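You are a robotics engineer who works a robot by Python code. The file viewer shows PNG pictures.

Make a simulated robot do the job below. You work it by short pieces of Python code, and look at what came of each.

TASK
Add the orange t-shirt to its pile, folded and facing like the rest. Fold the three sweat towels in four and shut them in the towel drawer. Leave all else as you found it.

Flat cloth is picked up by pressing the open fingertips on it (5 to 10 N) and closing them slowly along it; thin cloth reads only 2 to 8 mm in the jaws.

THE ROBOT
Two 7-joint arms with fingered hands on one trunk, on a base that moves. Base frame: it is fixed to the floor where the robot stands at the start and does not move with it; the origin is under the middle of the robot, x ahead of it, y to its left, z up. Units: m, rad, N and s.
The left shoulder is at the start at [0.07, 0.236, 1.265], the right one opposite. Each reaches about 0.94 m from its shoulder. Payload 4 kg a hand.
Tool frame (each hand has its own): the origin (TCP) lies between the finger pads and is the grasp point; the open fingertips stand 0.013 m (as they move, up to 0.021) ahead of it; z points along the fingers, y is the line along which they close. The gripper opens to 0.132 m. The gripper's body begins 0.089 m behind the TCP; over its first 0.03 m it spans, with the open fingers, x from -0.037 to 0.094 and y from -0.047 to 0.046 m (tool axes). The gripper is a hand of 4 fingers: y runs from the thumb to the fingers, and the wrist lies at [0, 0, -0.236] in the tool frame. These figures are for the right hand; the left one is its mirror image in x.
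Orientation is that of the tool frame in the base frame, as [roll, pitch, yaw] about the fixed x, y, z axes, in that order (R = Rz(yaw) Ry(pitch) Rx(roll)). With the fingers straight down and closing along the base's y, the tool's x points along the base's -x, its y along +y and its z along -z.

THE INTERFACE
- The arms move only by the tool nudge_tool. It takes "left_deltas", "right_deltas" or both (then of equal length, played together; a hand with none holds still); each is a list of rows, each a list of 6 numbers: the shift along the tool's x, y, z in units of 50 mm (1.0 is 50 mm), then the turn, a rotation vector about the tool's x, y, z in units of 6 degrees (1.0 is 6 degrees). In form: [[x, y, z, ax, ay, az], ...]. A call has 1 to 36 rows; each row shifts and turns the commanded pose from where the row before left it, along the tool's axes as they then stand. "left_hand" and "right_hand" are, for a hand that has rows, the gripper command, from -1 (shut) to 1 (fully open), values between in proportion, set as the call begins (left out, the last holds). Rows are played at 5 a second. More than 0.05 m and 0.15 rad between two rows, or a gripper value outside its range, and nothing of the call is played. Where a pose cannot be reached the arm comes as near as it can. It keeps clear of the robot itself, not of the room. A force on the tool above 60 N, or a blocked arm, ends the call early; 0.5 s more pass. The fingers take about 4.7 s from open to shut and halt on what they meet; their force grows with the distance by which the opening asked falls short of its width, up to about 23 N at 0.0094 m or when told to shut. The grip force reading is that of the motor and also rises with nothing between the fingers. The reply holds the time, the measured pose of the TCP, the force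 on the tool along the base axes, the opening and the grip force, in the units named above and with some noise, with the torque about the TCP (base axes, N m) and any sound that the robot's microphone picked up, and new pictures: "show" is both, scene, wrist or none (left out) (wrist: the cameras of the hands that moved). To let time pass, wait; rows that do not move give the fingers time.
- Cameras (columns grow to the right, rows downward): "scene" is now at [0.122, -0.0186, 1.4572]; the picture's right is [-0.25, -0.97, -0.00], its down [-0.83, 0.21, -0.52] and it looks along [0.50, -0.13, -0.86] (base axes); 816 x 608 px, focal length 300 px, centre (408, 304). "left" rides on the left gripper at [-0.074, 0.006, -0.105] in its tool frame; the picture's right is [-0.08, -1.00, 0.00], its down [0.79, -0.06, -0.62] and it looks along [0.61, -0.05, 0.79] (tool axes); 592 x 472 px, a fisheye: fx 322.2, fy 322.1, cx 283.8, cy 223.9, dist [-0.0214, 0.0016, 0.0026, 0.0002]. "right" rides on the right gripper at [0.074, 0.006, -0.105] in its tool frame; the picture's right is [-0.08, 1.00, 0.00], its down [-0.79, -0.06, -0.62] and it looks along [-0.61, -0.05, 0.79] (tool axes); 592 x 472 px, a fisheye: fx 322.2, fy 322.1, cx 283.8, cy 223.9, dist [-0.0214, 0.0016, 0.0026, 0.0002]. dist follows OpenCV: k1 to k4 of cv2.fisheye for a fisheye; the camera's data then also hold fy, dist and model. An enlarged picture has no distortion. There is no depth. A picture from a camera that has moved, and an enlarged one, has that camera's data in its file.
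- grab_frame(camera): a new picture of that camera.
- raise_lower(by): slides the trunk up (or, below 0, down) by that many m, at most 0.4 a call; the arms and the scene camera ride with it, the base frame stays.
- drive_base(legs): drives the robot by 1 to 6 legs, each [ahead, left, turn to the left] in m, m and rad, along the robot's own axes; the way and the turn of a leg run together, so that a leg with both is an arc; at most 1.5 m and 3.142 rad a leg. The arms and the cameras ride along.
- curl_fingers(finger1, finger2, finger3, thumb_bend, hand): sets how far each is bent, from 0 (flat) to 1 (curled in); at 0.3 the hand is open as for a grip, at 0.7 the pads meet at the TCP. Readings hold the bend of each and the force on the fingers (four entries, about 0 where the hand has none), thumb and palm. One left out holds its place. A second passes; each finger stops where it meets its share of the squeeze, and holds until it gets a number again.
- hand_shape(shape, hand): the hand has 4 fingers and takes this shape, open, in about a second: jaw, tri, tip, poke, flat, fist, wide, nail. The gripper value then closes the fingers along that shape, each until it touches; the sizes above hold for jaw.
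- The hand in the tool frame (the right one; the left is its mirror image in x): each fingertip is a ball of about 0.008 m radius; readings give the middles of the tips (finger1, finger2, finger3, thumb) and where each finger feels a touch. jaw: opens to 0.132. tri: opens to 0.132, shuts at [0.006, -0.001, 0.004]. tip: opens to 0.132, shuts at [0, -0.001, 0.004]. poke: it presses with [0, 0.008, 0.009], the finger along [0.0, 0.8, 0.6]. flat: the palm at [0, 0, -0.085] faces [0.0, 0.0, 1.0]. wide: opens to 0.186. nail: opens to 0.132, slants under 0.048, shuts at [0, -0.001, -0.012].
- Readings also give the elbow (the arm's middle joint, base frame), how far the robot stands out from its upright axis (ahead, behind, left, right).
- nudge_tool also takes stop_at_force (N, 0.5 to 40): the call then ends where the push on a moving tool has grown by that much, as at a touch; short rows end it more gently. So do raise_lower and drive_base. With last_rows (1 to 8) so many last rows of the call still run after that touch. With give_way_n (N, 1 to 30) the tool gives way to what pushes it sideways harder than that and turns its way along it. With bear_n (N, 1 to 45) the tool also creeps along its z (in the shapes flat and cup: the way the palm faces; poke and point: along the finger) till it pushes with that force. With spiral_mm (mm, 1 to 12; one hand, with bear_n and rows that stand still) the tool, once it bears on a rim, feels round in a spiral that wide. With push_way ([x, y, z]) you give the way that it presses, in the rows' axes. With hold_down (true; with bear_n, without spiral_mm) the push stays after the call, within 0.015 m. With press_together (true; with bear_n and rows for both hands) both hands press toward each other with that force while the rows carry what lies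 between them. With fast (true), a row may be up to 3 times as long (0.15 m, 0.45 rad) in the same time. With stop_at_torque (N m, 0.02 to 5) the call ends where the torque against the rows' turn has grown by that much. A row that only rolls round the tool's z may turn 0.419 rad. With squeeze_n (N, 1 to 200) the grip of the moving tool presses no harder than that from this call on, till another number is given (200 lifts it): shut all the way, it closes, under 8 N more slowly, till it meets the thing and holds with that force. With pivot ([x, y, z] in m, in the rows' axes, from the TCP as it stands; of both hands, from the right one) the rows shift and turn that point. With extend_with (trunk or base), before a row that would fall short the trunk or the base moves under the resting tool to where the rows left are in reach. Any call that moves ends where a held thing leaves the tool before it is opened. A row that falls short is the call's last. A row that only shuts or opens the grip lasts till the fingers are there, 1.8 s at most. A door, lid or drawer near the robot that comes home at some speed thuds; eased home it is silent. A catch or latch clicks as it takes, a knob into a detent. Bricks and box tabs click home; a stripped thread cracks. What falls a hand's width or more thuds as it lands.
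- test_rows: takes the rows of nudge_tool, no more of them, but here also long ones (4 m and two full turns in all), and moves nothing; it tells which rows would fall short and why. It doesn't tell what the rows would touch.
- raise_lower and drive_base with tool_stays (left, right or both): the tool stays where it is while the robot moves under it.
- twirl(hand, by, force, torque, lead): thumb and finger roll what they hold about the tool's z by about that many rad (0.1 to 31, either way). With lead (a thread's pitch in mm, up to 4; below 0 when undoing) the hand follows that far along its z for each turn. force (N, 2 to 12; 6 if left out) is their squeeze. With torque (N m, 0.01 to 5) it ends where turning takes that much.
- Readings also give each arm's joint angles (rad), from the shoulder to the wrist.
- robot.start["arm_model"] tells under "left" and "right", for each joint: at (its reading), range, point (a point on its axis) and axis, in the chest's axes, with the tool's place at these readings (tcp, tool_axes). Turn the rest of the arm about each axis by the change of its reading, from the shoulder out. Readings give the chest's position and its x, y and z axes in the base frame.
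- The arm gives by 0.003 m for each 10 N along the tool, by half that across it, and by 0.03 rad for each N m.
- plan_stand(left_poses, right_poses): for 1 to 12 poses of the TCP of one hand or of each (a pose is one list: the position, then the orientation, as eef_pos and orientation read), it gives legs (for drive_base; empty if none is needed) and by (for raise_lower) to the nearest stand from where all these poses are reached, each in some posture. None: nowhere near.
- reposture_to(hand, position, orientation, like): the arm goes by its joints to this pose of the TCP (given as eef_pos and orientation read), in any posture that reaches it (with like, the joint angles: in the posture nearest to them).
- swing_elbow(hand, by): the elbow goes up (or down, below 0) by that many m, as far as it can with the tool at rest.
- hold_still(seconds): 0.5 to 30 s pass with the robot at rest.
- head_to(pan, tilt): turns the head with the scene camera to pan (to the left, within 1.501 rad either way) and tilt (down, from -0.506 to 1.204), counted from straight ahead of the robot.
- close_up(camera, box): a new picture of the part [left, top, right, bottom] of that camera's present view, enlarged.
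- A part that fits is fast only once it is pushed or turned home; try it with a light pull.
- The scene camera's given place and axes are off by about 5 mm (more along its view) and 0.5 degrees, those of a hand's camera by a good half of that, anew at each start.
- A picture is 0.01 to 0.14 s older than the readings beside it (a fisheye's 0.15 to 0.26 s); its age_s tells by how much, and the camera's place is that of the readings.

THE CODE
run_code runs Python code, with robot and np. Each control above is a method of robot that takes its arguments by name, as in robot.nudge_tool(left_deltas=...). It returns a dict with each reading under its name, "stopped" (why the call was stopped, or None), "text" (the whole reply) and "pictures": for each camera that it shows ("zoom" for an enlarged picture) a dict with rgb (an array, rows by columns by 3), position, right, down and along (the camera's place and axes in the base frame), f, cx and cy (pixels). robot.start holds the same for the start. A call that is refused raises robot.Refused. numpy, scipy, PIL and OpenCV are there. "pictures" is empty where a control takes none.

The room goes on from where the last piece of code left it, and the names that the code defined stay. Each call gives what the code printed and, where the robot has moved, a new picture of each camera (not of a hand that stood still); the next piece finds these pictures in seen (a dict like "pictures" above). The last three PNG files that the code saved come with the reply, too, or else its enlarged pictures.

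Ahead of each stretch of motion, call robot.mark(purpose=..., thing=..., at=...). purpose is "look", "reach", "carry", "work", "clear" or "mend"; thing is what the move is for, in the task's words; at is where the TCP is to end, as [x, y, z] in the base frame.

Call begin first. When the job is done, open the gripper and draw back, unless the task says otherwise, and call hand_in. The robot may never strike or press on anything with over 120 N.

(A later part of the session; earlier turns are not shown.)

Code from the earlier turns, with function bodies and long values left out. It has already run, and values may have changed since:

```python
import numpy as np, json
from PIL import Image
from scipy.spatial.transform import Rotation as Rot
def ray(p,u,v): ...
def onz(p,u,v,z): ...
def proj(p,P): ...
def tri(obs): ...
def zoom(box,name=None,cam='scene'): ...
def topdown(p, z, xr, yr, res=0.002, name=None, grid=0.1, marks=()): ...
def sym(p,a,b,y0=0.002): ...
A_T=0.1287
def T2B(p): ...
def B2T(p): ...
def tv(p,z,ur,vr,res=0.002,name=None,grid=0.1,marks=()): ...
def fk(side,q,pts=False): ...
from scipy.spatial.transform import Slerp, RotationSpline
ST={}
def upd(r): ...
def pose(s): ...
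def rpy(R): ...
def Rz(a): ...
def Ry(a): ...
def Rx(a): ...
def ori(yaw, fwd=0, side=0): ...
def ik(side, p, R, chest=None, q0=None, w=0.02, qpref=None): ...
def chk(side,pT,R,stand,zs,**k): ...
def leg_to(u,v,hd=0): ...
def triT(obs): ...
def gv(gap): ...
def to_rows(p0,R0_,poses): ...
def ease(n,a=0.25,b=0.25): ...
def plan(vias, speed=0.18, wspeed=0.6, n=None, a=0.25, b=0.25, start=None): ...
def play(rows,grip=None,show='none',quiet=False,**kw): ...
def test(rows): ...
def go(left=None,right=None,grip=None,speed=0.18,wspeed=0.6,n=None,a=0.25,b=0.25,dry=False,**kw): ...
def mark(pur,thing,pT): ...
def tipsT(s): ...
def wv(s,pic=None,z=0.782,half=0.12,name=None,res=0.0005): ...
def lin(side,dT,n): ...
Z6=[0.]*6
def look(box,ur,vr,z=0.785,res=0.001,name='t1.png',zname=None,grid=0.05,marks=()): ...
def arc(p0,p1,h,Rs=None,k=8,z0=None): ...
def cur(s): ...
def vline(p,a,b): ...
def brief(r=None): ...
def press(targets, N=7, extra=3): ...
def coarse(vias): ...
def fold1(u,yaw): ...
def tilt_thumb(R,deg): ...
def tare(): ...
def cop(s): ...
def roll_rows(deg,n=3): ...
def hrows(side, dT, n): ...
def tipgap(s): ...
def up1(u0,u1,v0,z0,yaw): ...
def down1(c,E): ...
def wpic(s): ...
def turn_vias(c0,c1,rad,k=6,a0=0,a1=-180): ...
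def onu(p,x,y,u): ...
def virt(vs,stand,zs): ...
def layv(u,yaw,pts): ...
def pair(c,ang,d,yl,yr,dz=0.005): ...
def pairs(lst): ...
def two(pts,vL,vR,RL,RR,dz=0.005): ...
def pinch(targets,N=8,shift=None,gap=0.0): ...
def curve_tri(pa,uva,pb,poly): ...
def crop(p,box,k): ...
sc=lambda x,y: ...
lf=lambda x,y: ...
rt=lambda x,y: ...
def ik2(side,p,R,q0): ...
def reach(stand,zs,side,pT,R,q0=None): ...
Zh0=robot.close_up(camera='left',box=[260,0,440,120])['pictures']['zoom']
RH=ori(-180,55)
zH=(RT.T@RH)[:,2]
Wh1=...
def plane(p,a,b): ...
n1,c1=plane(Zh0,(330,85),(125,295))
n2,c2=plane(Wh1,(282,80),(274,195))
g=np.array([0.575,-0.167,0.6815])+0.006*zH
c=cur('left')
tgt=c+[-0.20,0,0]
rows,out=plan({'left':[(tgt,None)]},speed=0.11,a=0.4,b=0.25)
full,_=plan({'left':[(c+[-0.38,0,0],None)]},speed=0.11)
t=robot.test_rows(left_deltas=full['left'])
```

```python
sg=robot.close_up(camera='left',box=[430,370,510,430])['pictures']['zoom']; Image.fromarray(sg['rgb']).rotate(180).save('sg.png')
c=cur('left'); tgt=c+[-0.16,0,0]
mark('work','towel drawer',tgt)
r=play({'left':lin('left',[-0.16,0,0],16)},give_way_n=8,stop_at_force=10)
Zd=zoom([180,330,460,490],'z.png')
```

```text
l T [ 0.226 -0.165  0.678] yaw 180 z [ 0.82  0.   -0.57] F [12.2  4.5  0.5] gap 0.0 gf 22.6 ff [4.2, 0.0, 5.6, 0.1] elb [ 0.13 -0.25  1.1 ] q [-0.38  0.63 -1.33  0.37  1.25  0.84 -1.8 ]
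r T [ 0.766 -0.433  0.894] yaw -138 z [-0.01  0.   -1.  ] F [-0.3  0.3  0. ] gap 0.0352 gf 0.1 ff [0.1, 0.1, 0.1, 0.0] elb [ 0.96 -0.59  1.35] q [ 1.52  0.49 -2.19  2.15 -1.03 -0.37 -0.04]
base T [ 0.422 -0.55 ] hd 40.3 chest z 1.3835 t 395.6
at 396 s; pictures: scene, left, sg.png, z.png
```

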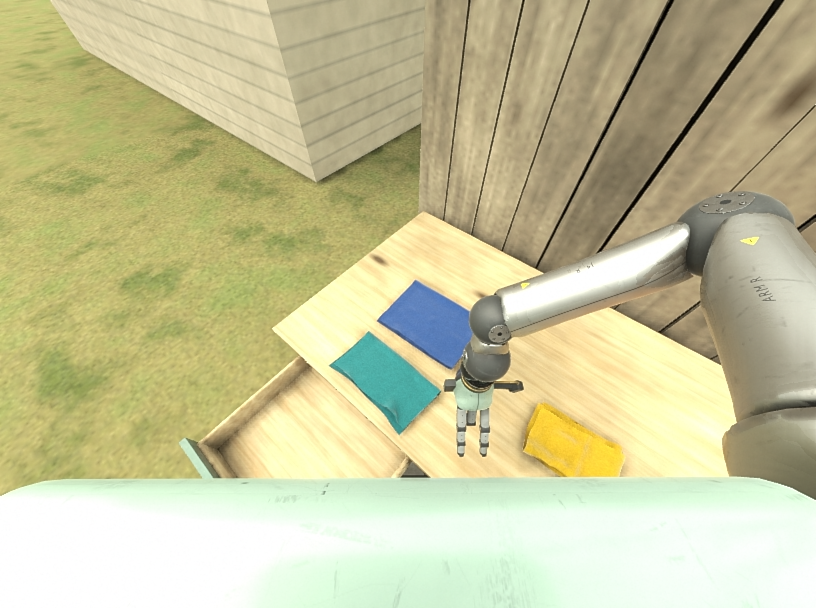

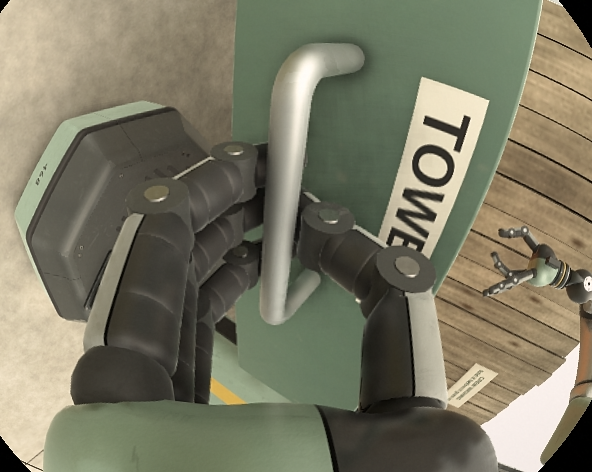

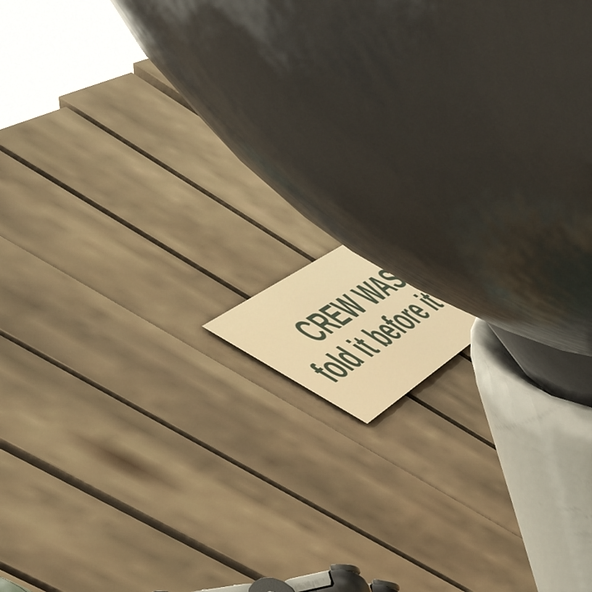

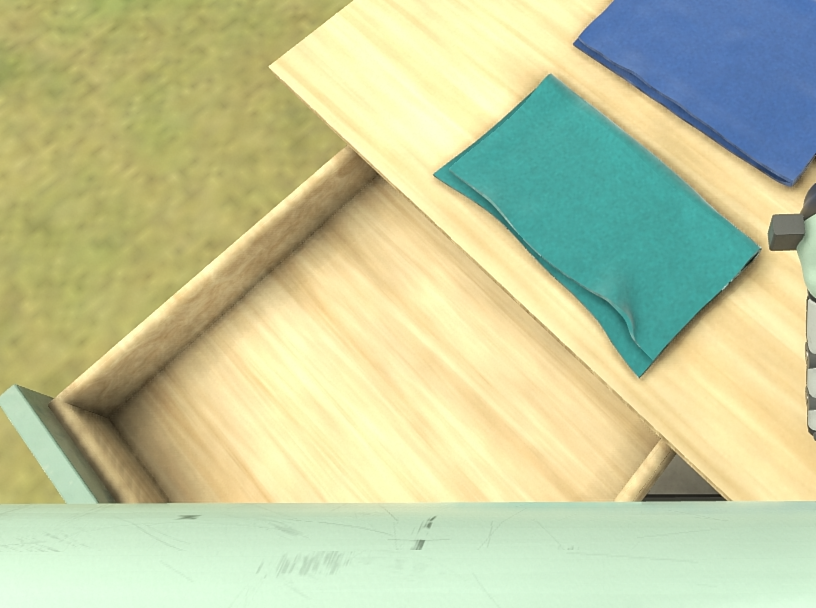

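```python
c=cur('left')
mark('clear','towel drawer',[0.36,-0.17,0.89])
V={'left':[(c-0.022*zH+[0,0,0.004],RH),([0.20,-0.165,0.745],ori(-178,48)),([0.25,-0.165,0.84],ori(-160,25)),([0.36,-0.17,0.89],ori(-125,0))]}
rows,out=plan(V,speed=0.16,wspeed=0.7)
t=robot.test_rows(left_deltas=rows['left']); print(len(rows['left']),t['text'][:300])
if 'every row is in reach' in t['text']:
    r=play({'left':[Z6]*7+rows['left']},grip={'left':0.05})
    Wd=wpic('left')
```

```text
15 every row is in reach
left fingertips at the last pose, as now bent (base frame): [[0.354, -0.114, 0.888], [0.371, -0.131, 0.884], [0.395, -0.134, 0.887], [0.377, -0.12, 0.888]]
l T [ 0.355 -0.17   0.891] yaw -125 z [-0. -0. -1.] F [0.7 0.3 0.6] gap 0.0502 gf 0.0 ff [0.1, 0.0, 0.0, 0.0] elb [ 0.12 -0.04  1.33] q [ 0.33  1.47 -1.2   2.44 -0.99 -0.7  -0.59]
r T [ 0.766 -0.433  0.895] yaw -138 z [-0.01  0.   -1.  ] F [-0.1  0.6  0. ] gap 0.0352 gf 0.0 ff [0.1, 0.1, 0.0, 0.0] elb [ 0.96 -0.59  1.35] q [ 1.52  0.49 -2.19  2.15 -1.03 -0.37 -0.04]
base T [ 0.422 -0.55 ] hd 40.3 chest z 1.3836 t 403.5
at 404 s; pictures: scene, left
```

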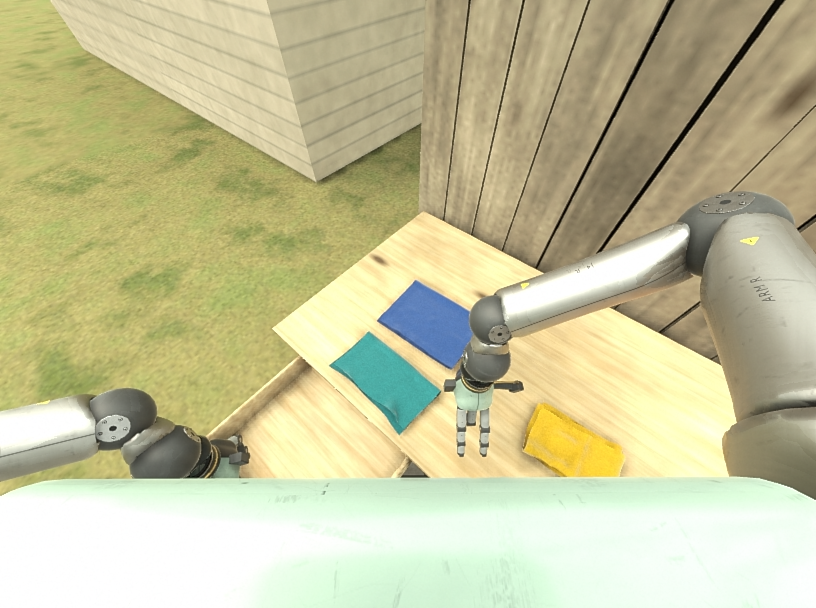

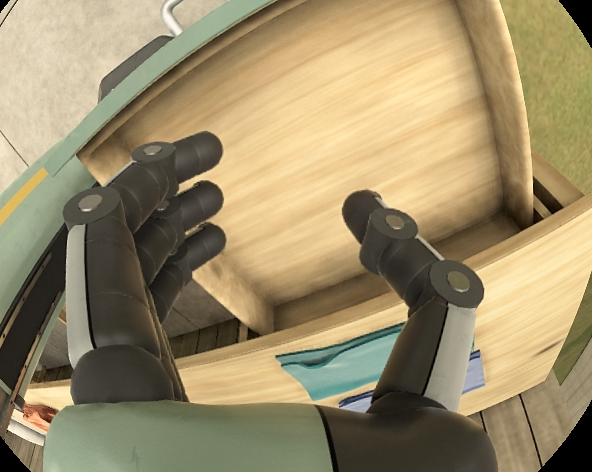

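```python
# left wall floor line from two views
def line2(p1,a1,b1,p2,a2,b2,axis,vals):
    n1,c1=plane(p1,a1,b1);n2,c2=plane(p2,a2,b2);e=np.eye(3)[axis]
    return [np.linalg.solve(np.array([n1,n2,e]),[c1,c2,x]).round(4) for x in vals]
print('floor/left wall',line2(Zd,(130,400),(360,195),Wd,(463,30),(502,190),0,[0.35,0.55]))
print('rim outer left',line2(Zd,(60,393),(345,148),Wd,(505,20),(531,180),0,[0.35,0.55]))
for z in (0.635,0.645):
    print(z,[B2T(onz(Wd,*xy,z)).round(3) for xy in [(503,211),(275,305),(112,140),(463,30)]],[B2T(onz(Zd,*xy,z)).round(3) for xy in [(110,416),(378,180)]])
for z in (0.735,0.745):
    print(z,[B2T(onz(Wd,*xy,z)).round(3) for xy in [(48,172),(78,155),(92,158),(240,320),(531,180)]],[B2T(onz(Zd,*xy,z)).round(3) for xy in [(16,386),(0,400),(65,402),(345,148),(662,438),(675,452)]])
tv(Wd,0.64,(0.2,0.75),(-0.5,0.2),0.001,'t1.png',0.05); tv(Wd,0.74,(0.2,0.75),(-0.5,0.2),0.001,'t2.png',0.05);
```

```text
floor/left wall [array([ 0.35  , -0.0335,  0.8012]), array([0.55  , 0.0034, 0.7293])]
rim outer left [array([0.35  , 0.1165, 0.6366]), array([0.55  , 0.1301, 0.6115])]
0.635 [array([0.693, 0.048, 0.635]), array([ 0.686, -0.385,  0.635]), array([ 0.296, -0.4  ,  0.635]), array([0.393, 0.05 , 0.635])] [array([0.29 , 0.06 , 0.635]), array([0.621, 0.053, 0.635])]
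0.645 [array([0.681, 0.043, 0.645]), array([ 0.675, -0.378,  0.645]), array([ 0.296, -0.393,  0.645]), array([0.39 , 0.045, 0.645])] [array([0.293, 0.055, 0.645]), array([0.62 , 0.048, 0.645])]
0.735 [array([ 0.268, -0.427,  0.735]), array([ 0.281, -0.373,  0.735]), array([ 0.294, -0.361,  0.735]), array([ 0.583, -0.377,  0.735]), array([0.556, 0.045, 0.735])] [array([0.273, 0.093, 0.735]), array([0.258, 0.092, 0.735]), array([0.294, 0.046, 0.735]), array([0.611, 0.054, 0.735]), array([ 0.614, -0.382,  0.735]), array([ 0.613, -0.397,  0.735])]
0.745 [array([ 0.269, -0.415,  0.745]), array([ 0.281, -0.364,  0.745]), array([ 0.294, -0.352,  0.745]), array([ 0.572, -0.367,  0.745]), array([0.546, 0.038, 0.745])] [array([0.276, 0.086, 0.745]), array([0.261, 0.086, 0.745]), array([0.297, 0.04 , 0.745]), array([0.61 , 0.048, 0.745]), array([ 0.613, -0.383,  0.745]), array([ 0.612, -0.398,  0.745])]
at 404 s; pictures: t1.png, t2.png
```

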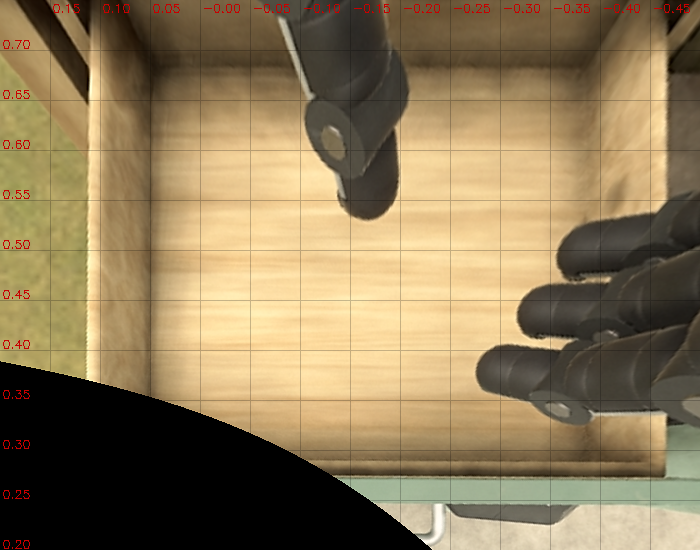

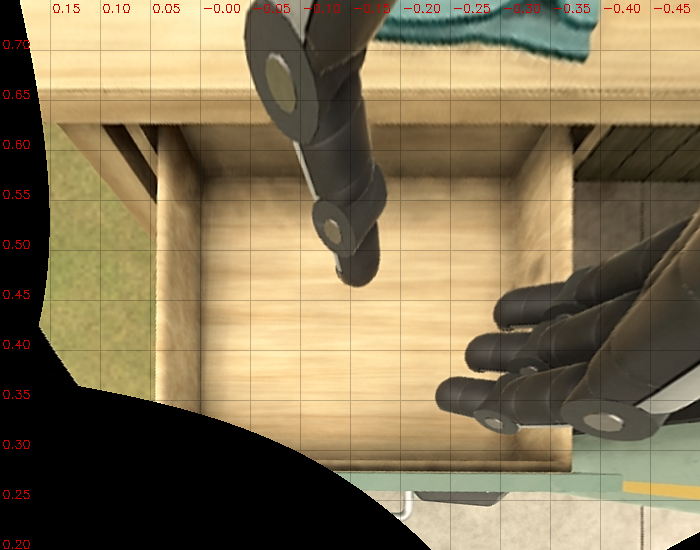

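```python
def tst(vias,label=''):
    t=robot.test_rows(**{s+'_deltas':r_ for s,r_ in coarse(vias).items()})
    print(label,'|',' '.join(l for l in t['text'].split('\n') if 'fingertips' not in l)[:700]); return t
RLp=ori(-90);RRp=ori(270)
for v0,v1 in [(-0.34,-0.20),(-0.20,-0.32),(-0.1,-0.24)]:
    tst({'left':[([0.345,v0,0.9],RLp),([0.345,v0,0.80],RLp),([0.345,v1,0.68],RLp)],'right':[([0.485,v0,0.9],RRp),([0.485,v0,0.80],RRp),([0.485,v1,0.68],RRp)]},'drawer %s'%((v0,v1),))
for zs in (1.383,1.3,1.25):
    st=(0.422,-0.55,40.3)
    tst({'left':virt([([0.88,-0.2,0.87],RLp),([0.88,-0.2,0.79],RLp),([0.88,-0.2,0.98],RLp)],st,zs),'right':virt([([1.02,-0.2,0.87],RRp),([1.02,-0.2,0.79],RRp),([1.02,-0.2,0.98],RRp)],st,zs)},'blue zs %.2f'%zs)
for sep,ln in [(0.11,3),(0.10,3),(0.09,10),(0.12,0)]:
    a_,b_=0.724-sep/2,0.724+sep/2
    tst({'left':[([a_,-0.21,0.87],ori(-90,ln)),([a_,-0.21,0.80],ori(-90,ln))],'right':[([b_,-0.21,0.87],ori(270,-ln)),([b_,-0.21,0.80],ori(270,-ln))]},'teal %s'%((sep,ln),))
```

```text
drawer (-0.34, -0.2) | left hand would fall short: row 1 (row 1: joint 4 at its end (1 is at the shoulder); short by 0.124 m and 0.436 rad; another posture of the arm reaches the last pose; with extend_with the robot looks for a place from which the rows are in reach) right hand would fall short: row 3 (row 3: the arm would meet the robot's body; short by 0.148 m and 0.0 rad; no clear posture reaches the last pose from here; it does with the base 0.0 m ahead and 0.1 to the left; it does with the tool turned by [0.314, 0.419, 0.0] rad about the base axes; with extend_with the robot looks for a place from which the rows are in reach)
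drawer (-0.2, -0.32) | right hand would fall short: row 1, 2, 3 (row 1: the arm would meet the robot's body; short by 0.051 m and 0.122 rad; another posture of the arm reaches the last pose; with extend_with the robot looks for a place from which the rows are in reach)
drawer (-0.1, -0.24) | right hand would fall short: row 1, 2, 3 (row 1: the arm would meet the robot's body; short by 0.115 m and 0.227 rad; the last pose is in reach with the trunk moved by -0.65 m; with extend_with the robot looks for a place from which the rows are in reach)
blue zs 1.38 | right hand would fall short: row 2, 3 (row 2: joint 3 at its end (1 is at the shoulder); short by 0.071 m and 0.0 rad; another posture of the arm reaches the last pose; with extend_with the robot looks for a place from which the rows are in reach)
blue zs 1.30 | left hand would fall short: row 1, 2 (row 1: the arm would meet the other arm; short by 0.011 m and 0.017 rad; another posture of the arm reaches the last pose; with extend_with the robot looks for a place from which the rows are in reach)
blue zs 1.25 | left hand would fall short: row 1 (row 1: the arm would meet the other arm; short by 0.008 m and 0.0 rad; another posture of the arm reaches the last pose; with extend_with the robot looks for a place from which the rows are in reach)
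teal (0.11, 3) | every row is in reach
teal (0.1, 3) | every row is in reach
teal (0.09, 10) | every row is in reach
teal (0.12, 0) | left hand would fall short: row 1 (row 1: the arm would meet the other arm; short by 0.006 m and 0.017 rad; another posture of the arm reaches the last pose; with extend_with the robot looks for a place from which the rows are in reach)
at 404 s; pictures: scene
```

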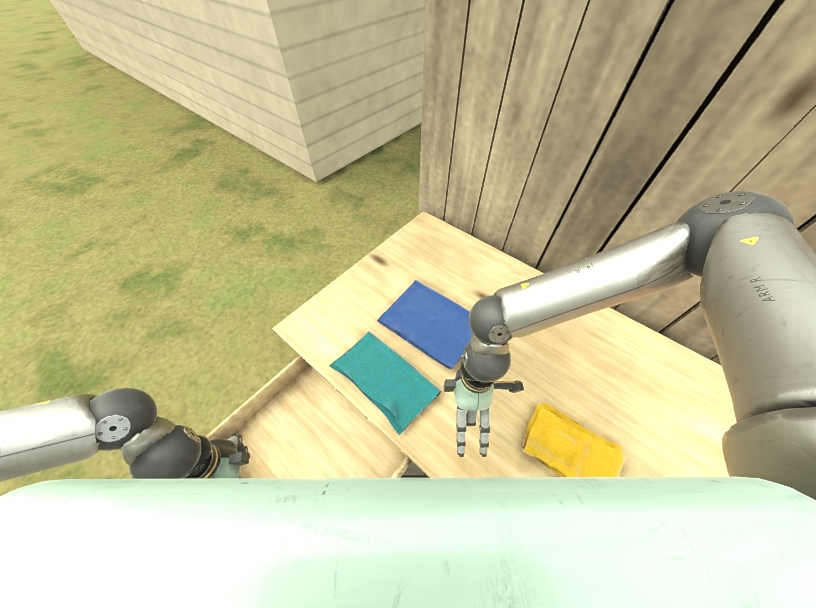

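```python
def tfull(rows,label=''):
    t=robot.test_rows(**{s+'_deltas':rows[s][:36] for s in rows}); ok='every row is in reach' in t['text']
    print(label,len(next(iter(rows.values()))),'|',' '.join(l for l in t['text'].split('\n') if 'fingertips' not in l)[:500]); return ok
for ln in (2,3):
  RLb=ori(-88,ln);RRb=ori(272,-ln)
  V={'left':[([0.60,-0.19,0.95],ori(-105,0)),([0.883,-0.203,0.96],RLb)],'right':[([0.93,-0.30,0.95],ori(250,0)),([1.027,-0.2,0.965],RRb)]}
  rows,out=plan(V,speed=0.2)
  tfull(rows,'ln %d'%ln)
  # continue with the descent (relative to the lowered trunk)
  V2={'left':V['left']+[([0.883,-0.203,0.885],RLb),([0.883,-0.203,1.07],RLb)],'right':V['right']+[([1.027,-0.2,0.89],RRb),([1.027,-0.2,1.075],RRb)]}
  rows2,out=plan(V2,speed=0.2); tfull(rows2,'with descent')
```

```text
ln 2 18 | every row is in reach
with descent 28 | right hand would fall short: row 20 (row 20: the arm would meet the other arm; short by 0.004 m and 0.0 rad; another posture of the arm reaches the last pose; with extend_with the robot looks for a place from which the rows are in reach)
ln 3 18 | every row is in reach
with descent 28 | right hand would fall short: row 20 (row 20: joint 3 at its end (1 is at the shoulder); short by 0.01 m and 0.0 rad; another posture of the arm reaches the last pose; with extend_with the robot looks for a place from which the rows are in reach)
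at 404 s; pictures: scene
```

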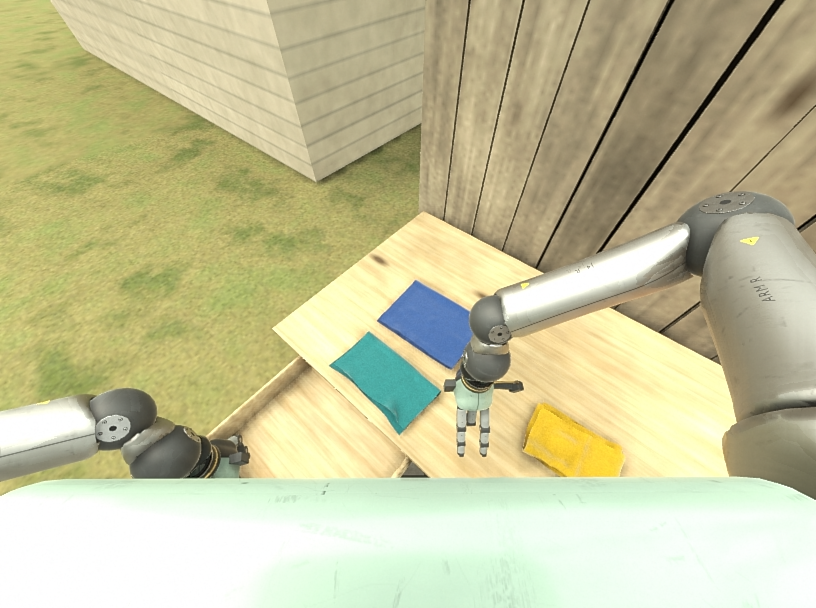

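```python
RLb=ori(-88,2.5);RRb=ori(272,-2.5)
def vtest(st,zs,L,R,label='',speed=0.24):
    V={}
    if L: V['left']=virt(L,st,zs)
    if R: V['right']=virt(R,st,zs)
    rows,_=plan(V,speed=speed,wspeed=0.72,a=0.1,b=0.1); return tfull(rows,'%s %s %.2f'%(label,st,zs))
for st,zs in [((0.422,-0.55,40.3),1.25),((0.422,-0.55,40.3),1.2),((0.46,-0.52,40.3),1.3),((0.47,-0.51,40.3),1.33),((0.48,-0.5,40.3),1.383)]:
    vtest(st,zs,[([0.883,-0.203,0.87],RLb),([0.883,-0.203,0.785],RLb),([0.883,-0.203,0.98],RLb)],[([1.027,-0.2,0.875],RRb),([1.027,-0.2,0.79],RRb),([1.027,-0.2,0.985],RRb)])
```

```text
(0.422, -0.55, 40.3) 1.25 32 | every row is in reach
 (0.422, -0.55, 40.3) 1.20 33 | every row is in reach
 (0.46, -0.52, 40.3) 1.30 30 | every row is in reach
 (0.47, -0.51, 40.3) 1.33 29 | every row is in reach
 (0.48, -0.5, 40.3) 1.38 28 | every row is in reach
at 404 s; pictures: scene
```

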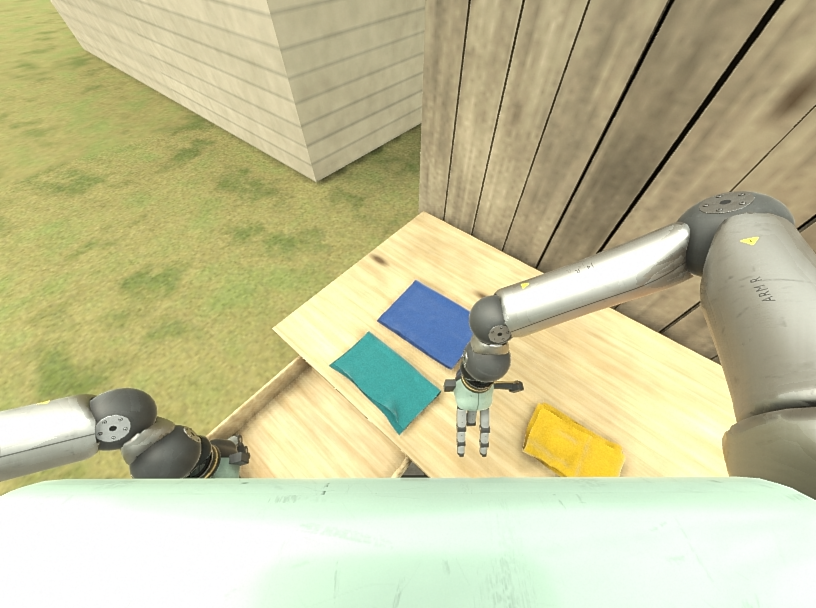

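```python
RLd=ori(-90,2.5);RRd=ori(270,-2.5)
for hd in (65,72,80):
  for zs in (1.25,):
    st=(0.422,-0.55,hd)
    vtest(st,zs,[([0.36,0.01,0.95],RLd),([0.36,0.01,0.80],RLd),([0.36,-0.12,0.67],RLd)],[([0.497,0.01,0.95],RRd),([0.497,0.01,0.80],RRd),([0.497,-0.12,0.67],RRd)],'lay')
    vtest(st,zs,[([0.672,-0.21,0.87],RLd),([0.672,-0.21,0.785],RLd),([0.672,-0.21,0.97],RLd)],[([0.78,-0.21,0.87],RRd),([0.78,-0.21,0.79],RRd),([0.78,-0.21,0.97],RRd)],'teal')
```

```text
lay (0.422, -0.55, 65) 1.25 29 | right hand would fall short: row 21 (row 21: joint 2 at its end (1 is at the shoulder); short by 0.031 m and 0.0 rad; another posture of the arm reaches the last pose; with extend_with the robot looks for a place from which the rows are in reach)
teal (0.422, -0.55, 65) 1.25 29 | every row is in reach
lay (0.422, -0.55, 72) 1.25 28 | every row is in reach
teal (0.422, -0.55, 72) 1.25 31 | every row is in reach
lay (0.422, -0.55, 80) 1.25 30 | every row is in reach
teal (0.422, -0.55, 80) 1.25 33 | every row is in reach
at 404 s; pictures: scene
```

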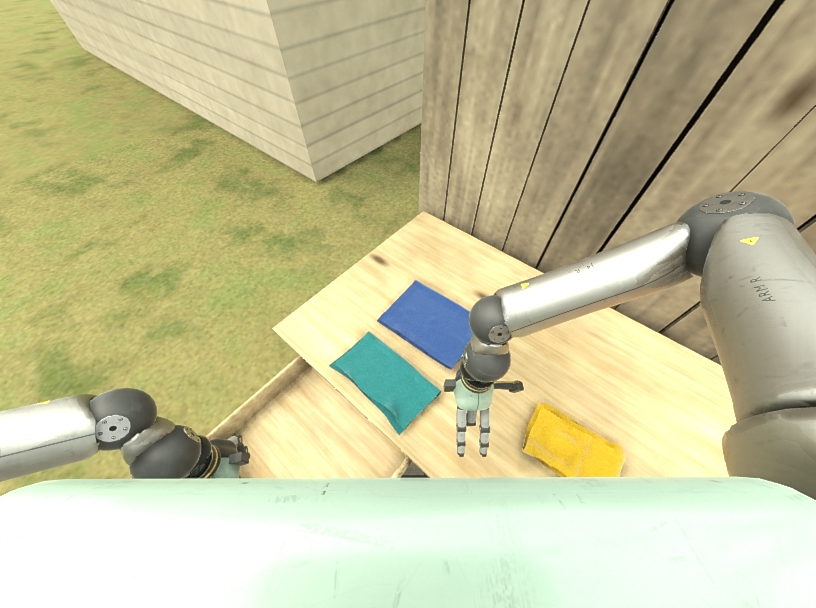

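```python
mark('reach','blue sweat towel',[0.883,-0.203,0.867])
V={'left':[([0.60,-0.19,0.98],ori(-105,0)),([0.883,-0.203,1.0],RLb)],'right':[([0.93,-0.30,0.98],ori(250,0)),([1.026,-0.2,1.005],RRb)]}
rows,out=plan(V,speed=0.2)
if tfull(rows):
    upd(robot.hand_shape(shape='jaw',hand='right'))
    r=play(rows,grip={'left':0.052,'right':0.052},quiet=True)
    r=robot.raise_lower(by=-0.133); brief(r)
    pl=wpic('left'); pr=wpic('right')
    tv(pl,0.788,(0.78,1.12),(-0.40,0.0),0.0005,'t1.png',0.05,tipsT('left')); tv(pr,0.794,(0.78,1.12),(-0.40,0.0),0.0005,'t2.png',0.05,tipsT('right'))
```

```text
18 | every row is in reach
l T [ 0.884 -0.204  0.869] yaw -88 z [ 0.04  0.   -1.  ] F [1.  0.2 0.4] gap 0.0517 gf 0.1 ff [0.0, 0.0, 0.0, 0.0] elb [ 0.61 -0.12  1.27] q [ 1.65  0.   -1.94  1.23 -1.2   0.16  0.59]
r T [ 1.026 -0.201  0.873] yaw -88 z [-0.05  0.   -1.  ] F [-0.   0.6  0.2] gap 0.0513 gf 0.0 ff [0.1, 0.1, 0.0, 0.1] elb [ 0.88 -0.45  1.26] q [ 1.66  0.03 -2.29  0.74 -1.11  0.62 -1.66]
base T [ 0.422 -0.55 ] hd 40.3 chest z 1.2517 t 411.7
at 412 s; pictures: scene, right, left, t1.png, t2.png
```

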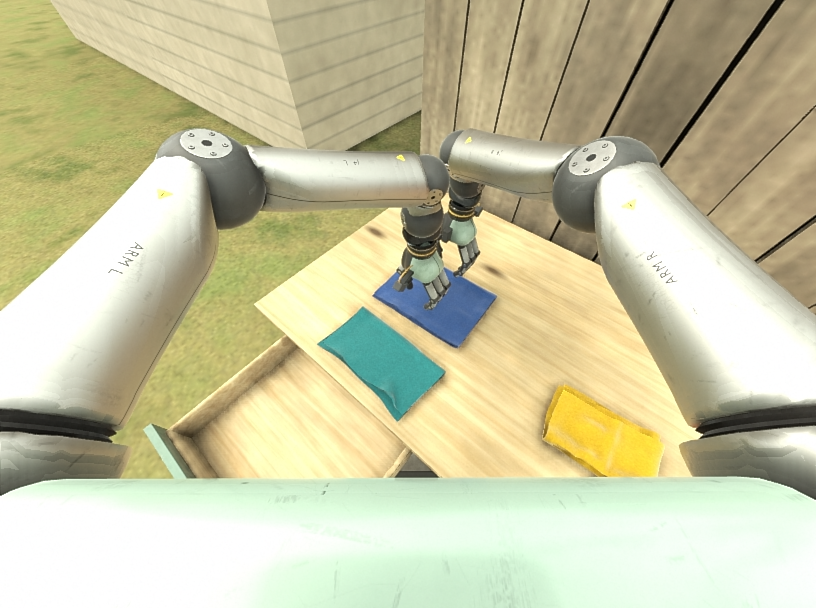

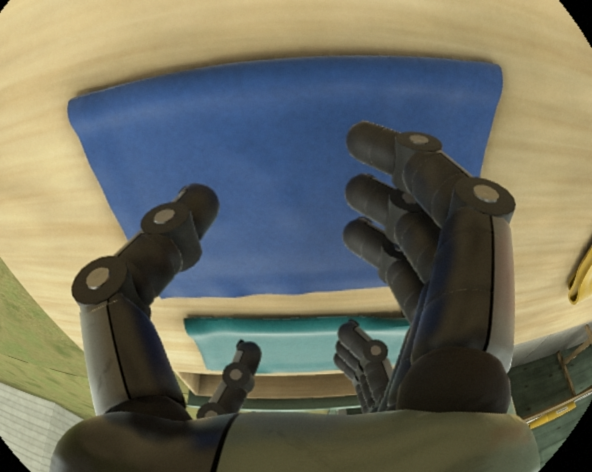

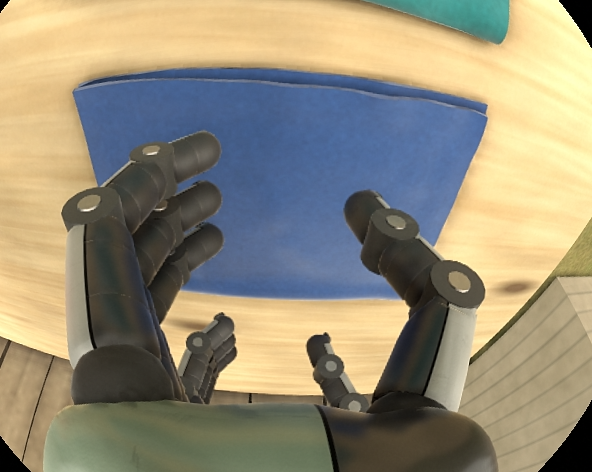

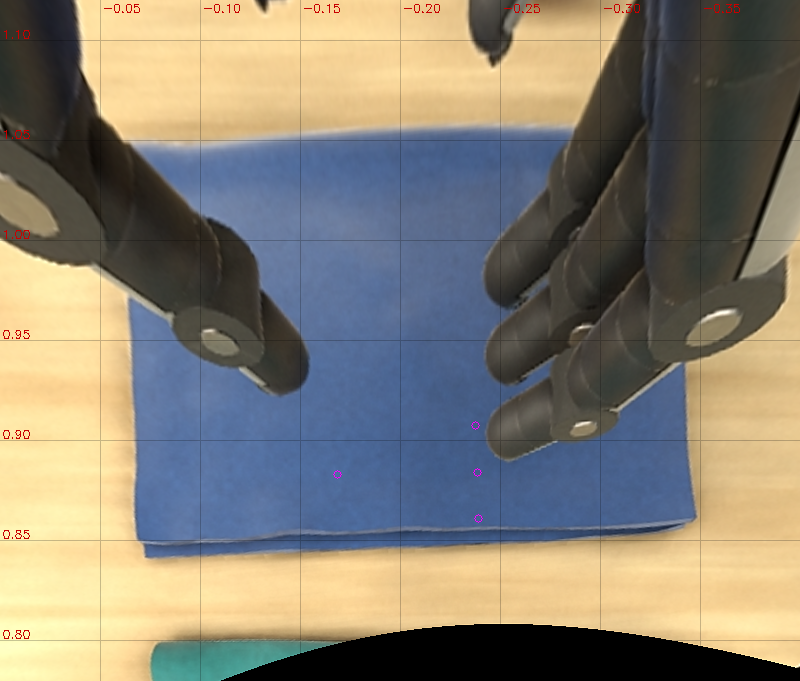

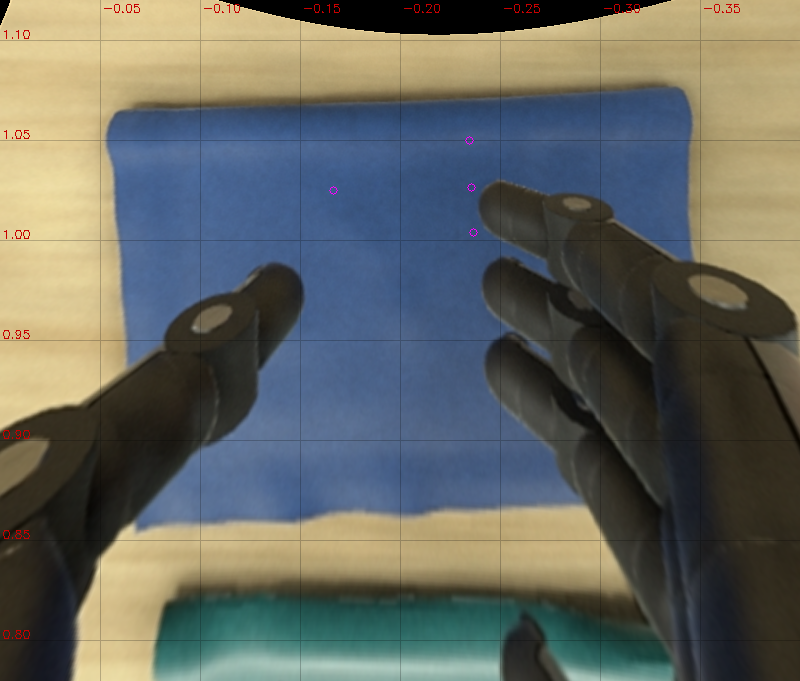

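```python
TG={'left':[0.888,-0.207,0.805],'right':[1.031,-0.2005,0.811]}
if tfull({s:lin(s,np.array(t)-cur(s)-[0,0,0.015],5) for s,t in TG.items()}):
    mark('reach','blue sweat towel',[0.888,-0.207,0.797])
    r=pinch(TG,N=8)
```

```text
5 | every row is in reach
l T [ 0.889 -0.208  0.798] yaw -88 z [ 0.04 -0.   -1.  ] F [-0.5  0.3  5.5] gap 0.0519 gf 0.1 ff [0.1, 0.0, 0.0, 0.0] elb [ 0.62 -0.14  1.22] q [ 1.52 -0.06 -2.01  1.08 -1.12  0.13  0.52]
r T [ 1.032 -0.2    0.808] yaw -88 z [-0.04  0.   -1.  ] F [ 0.2 -0.2  5.1] gap 0.0515 gf 0.0 ff [0.0, 0.0, 0.0, 0.0] elb [ 0.86 -0.43  1.21] q [ 1.51 -0.08 -2.44  0.51 -0.99  0.73 -1.66]
base T [ 0.422 -0.55 ] hd 40.3 chest z 1.2521 t 414.1
cop {'left': array([-0.   ,  0.022,  5.16 ]), 'right': array([0.011, 0.018, 4.904])}
cop {'left': array([-8.000e-03,  5.000e-03,  7.477e+00]), 'right': array([0.018, 0.013, 6.87 ])}
l T [ 0.89  -0.208  0.797] yaw -88 z [ 0.05 -0.02 -1.  ] F [ 3.4 -0.2  8.1] gap 0.0062 gf 22.7 ff [0.0, 0.0, 0.0, 0.0] elb [ 0.62 -0.14  1.22] q [ 1.51 -0.06 -2.    1.06 -1.11  0.14  0.51]
r T [ 1.031 -0.199  0.808] yaw -88 z [-0.04 -0.01 -1.  ] F [-2.7 -1.1  8.9] gap 0.0037 gf 22.7 ff [0.0, 0.1, 0.0, 0.0] elb [ 0.85 -0.42  1.2 ] q [ 1.5  -0.11 -2.5   0.46 -0.98  0.78 -1.64]
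base T [ 0.422 -0.55 ] hd 40.3 chest z 1.2519 t 421.3
{'left': 0.0247, 'right': 0.0229}
at 421 s; pictures: scene, right, left
```

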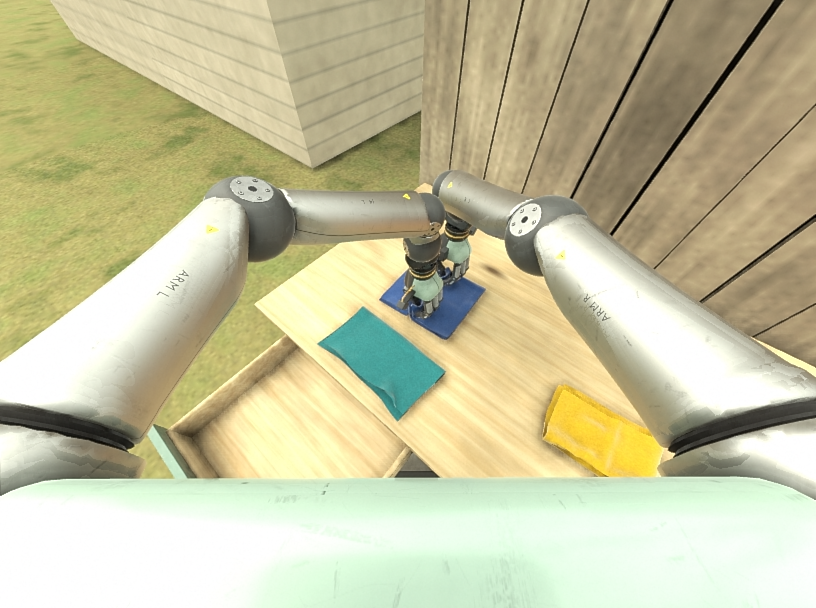

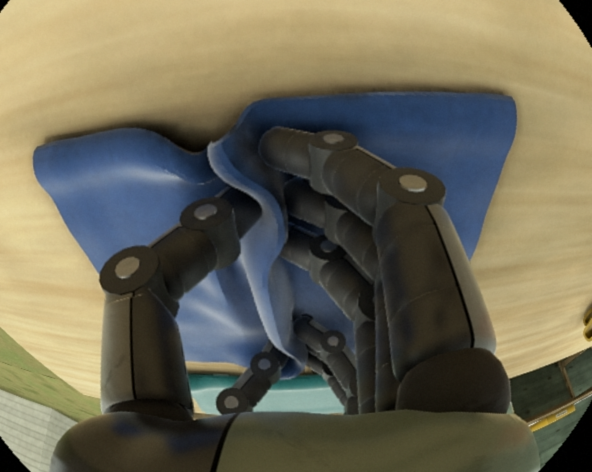

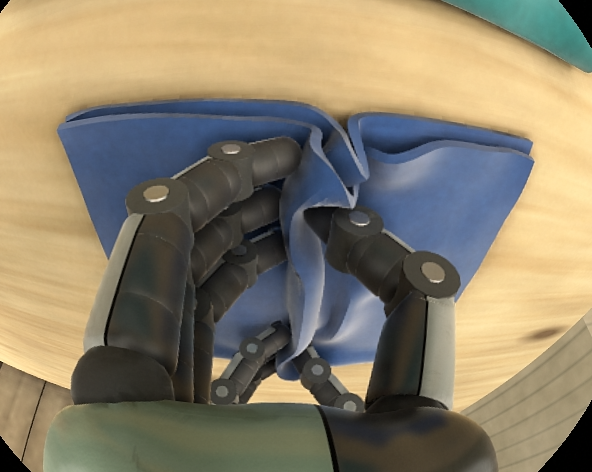

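```python
cl,cr=cur('left'),cur('right')
mark('work','blue sweat towel',[0.875,-0.205,0.965])
V={'left':[(cl+[0.002,0,0.02],None),(cl+[0.002,0,0.10],None),(cl+[-0.012,0.002,0.168],None)],'right':[(cr+[-0.002,0,0.018],None),(cr+[-0.003,0,0.097],None),(cr+[-0.017,0.002,0.165],None)]}
rows,out=plan(V,speed=0.08)
if tfull(rows):
    r=play(rows); print(tipgap('left'),tipgap('right'))
    Z=zoom([350,170,530,360],'z.png')
```

```text
14 | every row is in reach
l T [ 0.878 -0.205  0.962] yaw -88 z [ 0.05 -0.02 -1.  ] F [3.4 0.6 0.2] gap 0.0057 gf 23.6 ff [0.0, 0.0, 0.0, 0.0] elb [ 0.59 -0.12  1.34] q [ 1.86  0.04 -1.95  1.35 -1.23  0.35  0.66]
r T [ 1.013 -0.198  0.969] yaw -88 z [-0.05 -0.01 -1.  ] F [-2.7  0.3  0.1] gap 0.0033 gf 23.4 ff [0.0, 0.0, 0.0, 0.0] elb [ 0.87 -0.45  1.33] q [ 1.85  0.03 -2.28  0.83 -1.23  0.71 -1.66]
base T [ 0.422 -0.55 ] hd 40.3 chest z 1.2499 t 424.5
0.0247 0.0238
at 425 s; pictures: scene, right, left, z.png
```

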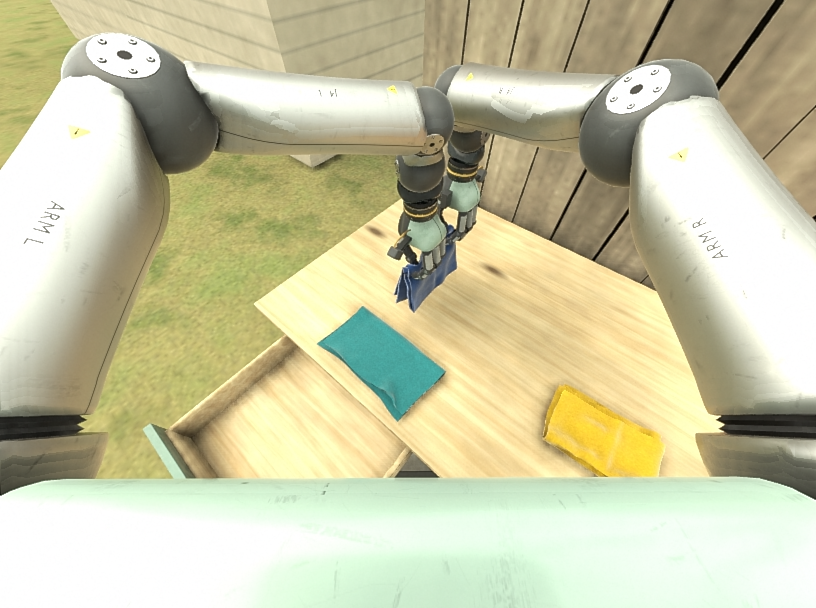

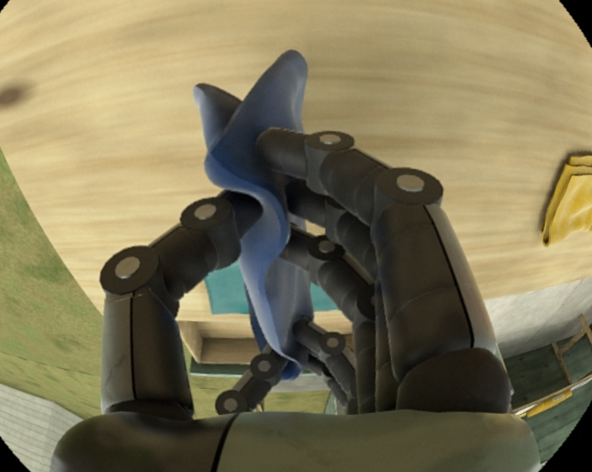

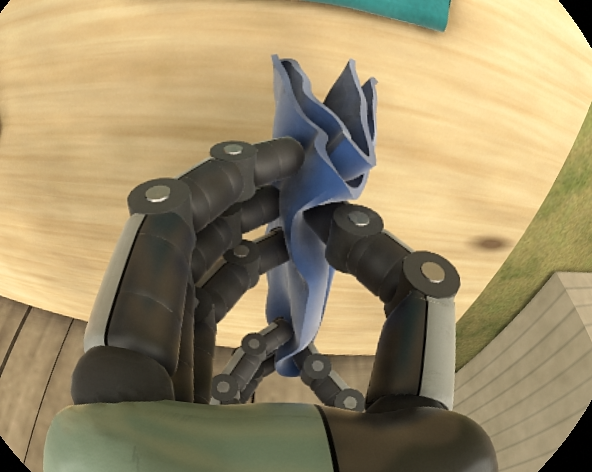

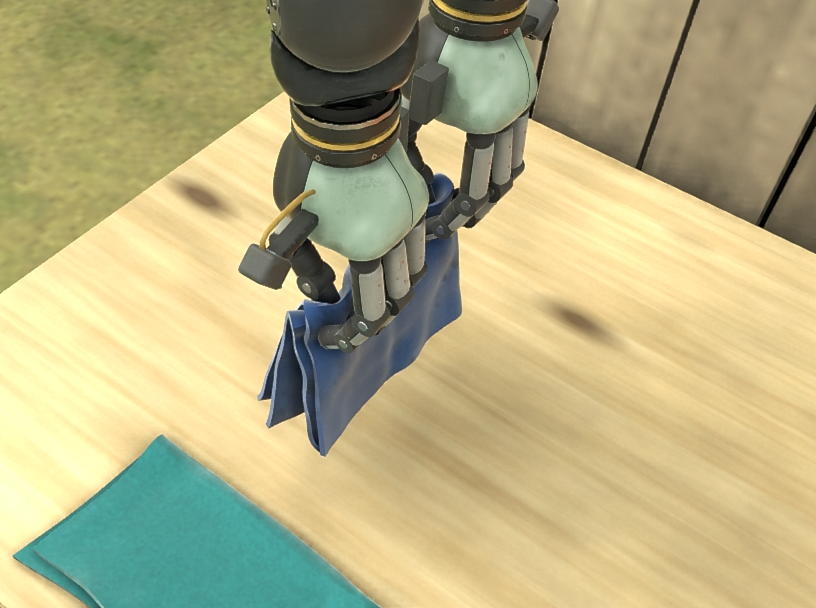

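```python
def unturn(pT,R,hd_to):
    x,y,h=ST['robot x, y, heading']; b=B2T([x,y,0]); Rr=Rz(np.degrees(h-A_T)-hd_to)
    return (b+Rr@(np.array(pT)-b),Rr@R)
RL0=pose('left')[1];RR0=pose('right')[1]
RL1=Rz(-2)@RL0;RR1=Rz(-2)@RR0
tl=unturn([0.356,-0.005,0.955],RL1,76);tr=unturn([0.487,-0.003,0.962],RR1,76)
print(tl[0],tr[0])
def rigid(tl,tr,fr=(0.33,0.66,1.0)):
    # keep the two hands' distance while going to the targets
    cl,cr=cur('left'),cur('right');m0=(cl+cr)/2;m1=(tl[0]+tr[0])/2;d0=cr-cl;d1=tr[0]-tl[0]
    a0,a1=np.arctan2(d0[1],d0[0]),np.arctan2(d1[1],d1[0]);l0,l1=np.hypot(*d0[:2]),np.hypot(*d1[:2])
    a1=a0+(a1-a0+np.pi)%(2*np.pi)-np.pi
    SL=Slerp([0,1],Rot.from_matrix([pose('left')[1],tl[1]]));SR=Slerp([0,1],Rot.from_matrix([pose('right')[1],tr[1]]))
    V={'left':[],'right':[]}
    for f in fr:
        a=a0+(a1-a0)*f;l=l0+(l1-l0)*min(1,2*f);d=np.array([l*np.cos(a),l*np.sin(a),d0[2]+(d1[2]-d0[2])*f]);m=m0+(m1-m0)*f
        V['left'].append((m-d/2,SL(f).as_matrix()));V['right'].append((m+d/2,SR(f).as_matrix()))
    return V
rows,out=plan(rigid(tl,tr),speed=0.14,wspeed=0.45)
if tfull(rows):
    mark('carry','blue sweat towel',[0.356,-0.005,0.955])
    r=play(rows); print(tipgap('left'),tipgap('right'))
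    if min(tipgap('left'),tipgap('right'))>0.019 and not r.get('stopped'):
        x,y,h=ST['robot x, y, heading']
        r=robot.drive_base(legs=[[0,0,float(np.radians(76)+A_T-h)]]); brief(r)
```

```text
[ 0.68617058 -0.06898303  0.955     ] [ 0.79371554 -0.14381004  0.962     ]
 11 | every row is in reach
l T [ 0.685 -0.07   0.955] yaw -126 z [ 0.02 -0.05 -1.  ] F [ 2.5 -1.1  0.5] gap 0.0053 gf 22.8 ff [0.0, 0.0, 0.1, 0.1] elb [ 0.41 -0.    1.36] q [ 2.01  0.65 -2.13  1.89 -1.16  0.27 -0.12]
r T [ 0.793 -0.145  0.961] yaw -126 z [-0.04  0.02 -1.  ] F [-1.2  1.6  0. ] gap 0.0029 gf 23.5 ff [0.0, 0.0, 0.0, 0.0] elb [ 0.85 -0.43  1.34] q [ 1.87 -0.05 -1.95  1.32 -1.22  0.41 -0.43]
base T [ 0.422 -0.55 ] hd 40.3 chest z 1.25 t 429.1
0.0234 0.0223
l T [ 0.358 -0.005  0.954] yaw -90 z [ 0.05 -0.02 -1.  ] F [2.7 0.8 0.5] gap 0.0053 gf 22.9 ff [0.1, 0.0, 0.0, 0.0] elb [ 0.1  -0.11  1.36] q [ 2.01  0.65 -2.13  1.89 -1.16  0.27 -0.12]
r T [ 0.488 -0.003  0.961] yaw -90 z [-0.04 -0.01 -1.  ] F [-3.2  0.5 -0.1] gap 0.0026 gf 23.5 ff [0.0, 0.0, 0.1, 0.0] elb [ 0.7  -0.2   1.34] q [ 1.87 -0.06 -1.95  1.31 -1.22  0.41 -0.43]
base T [ 0.417 -0.546] hd 75.5 chest z 1.2499 t 431.3
at 432 s; pictures: scene, right, left
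```

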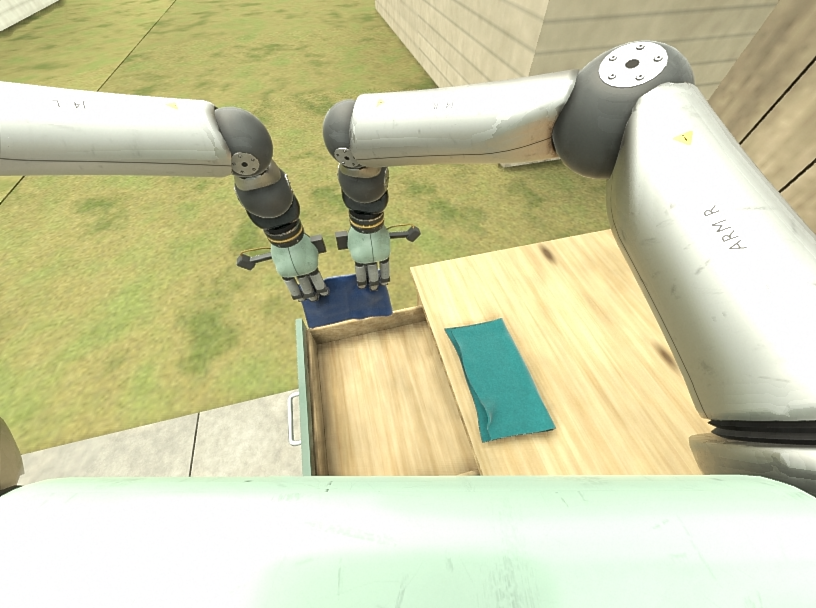

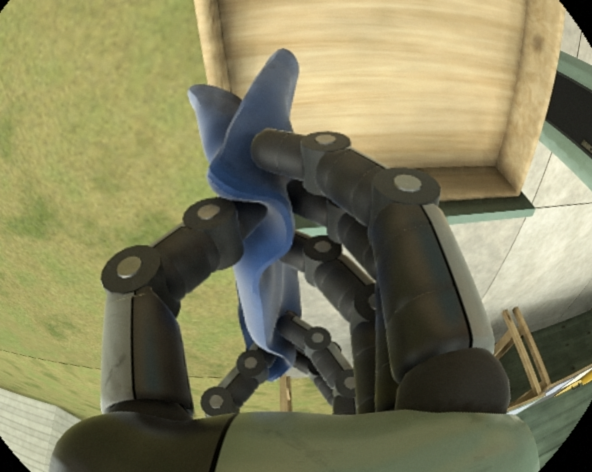

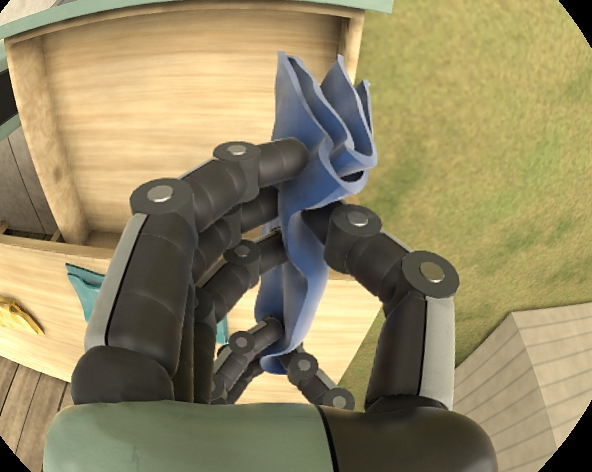

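```python
Z=zoom([280,255,440,375],'z.png'); Zk=zoom([270,300,500,480],'z2.png')
pl=wpic('left');pr=wpic('right')
a=robot.close_up(camera='left',box=[250,0,410,130])['pictures']['zoom']; Image.fromarray(a['rgb']).save('w.png')
```

```text
at 432 s; pictures: z.png, z2.png, w.png
```

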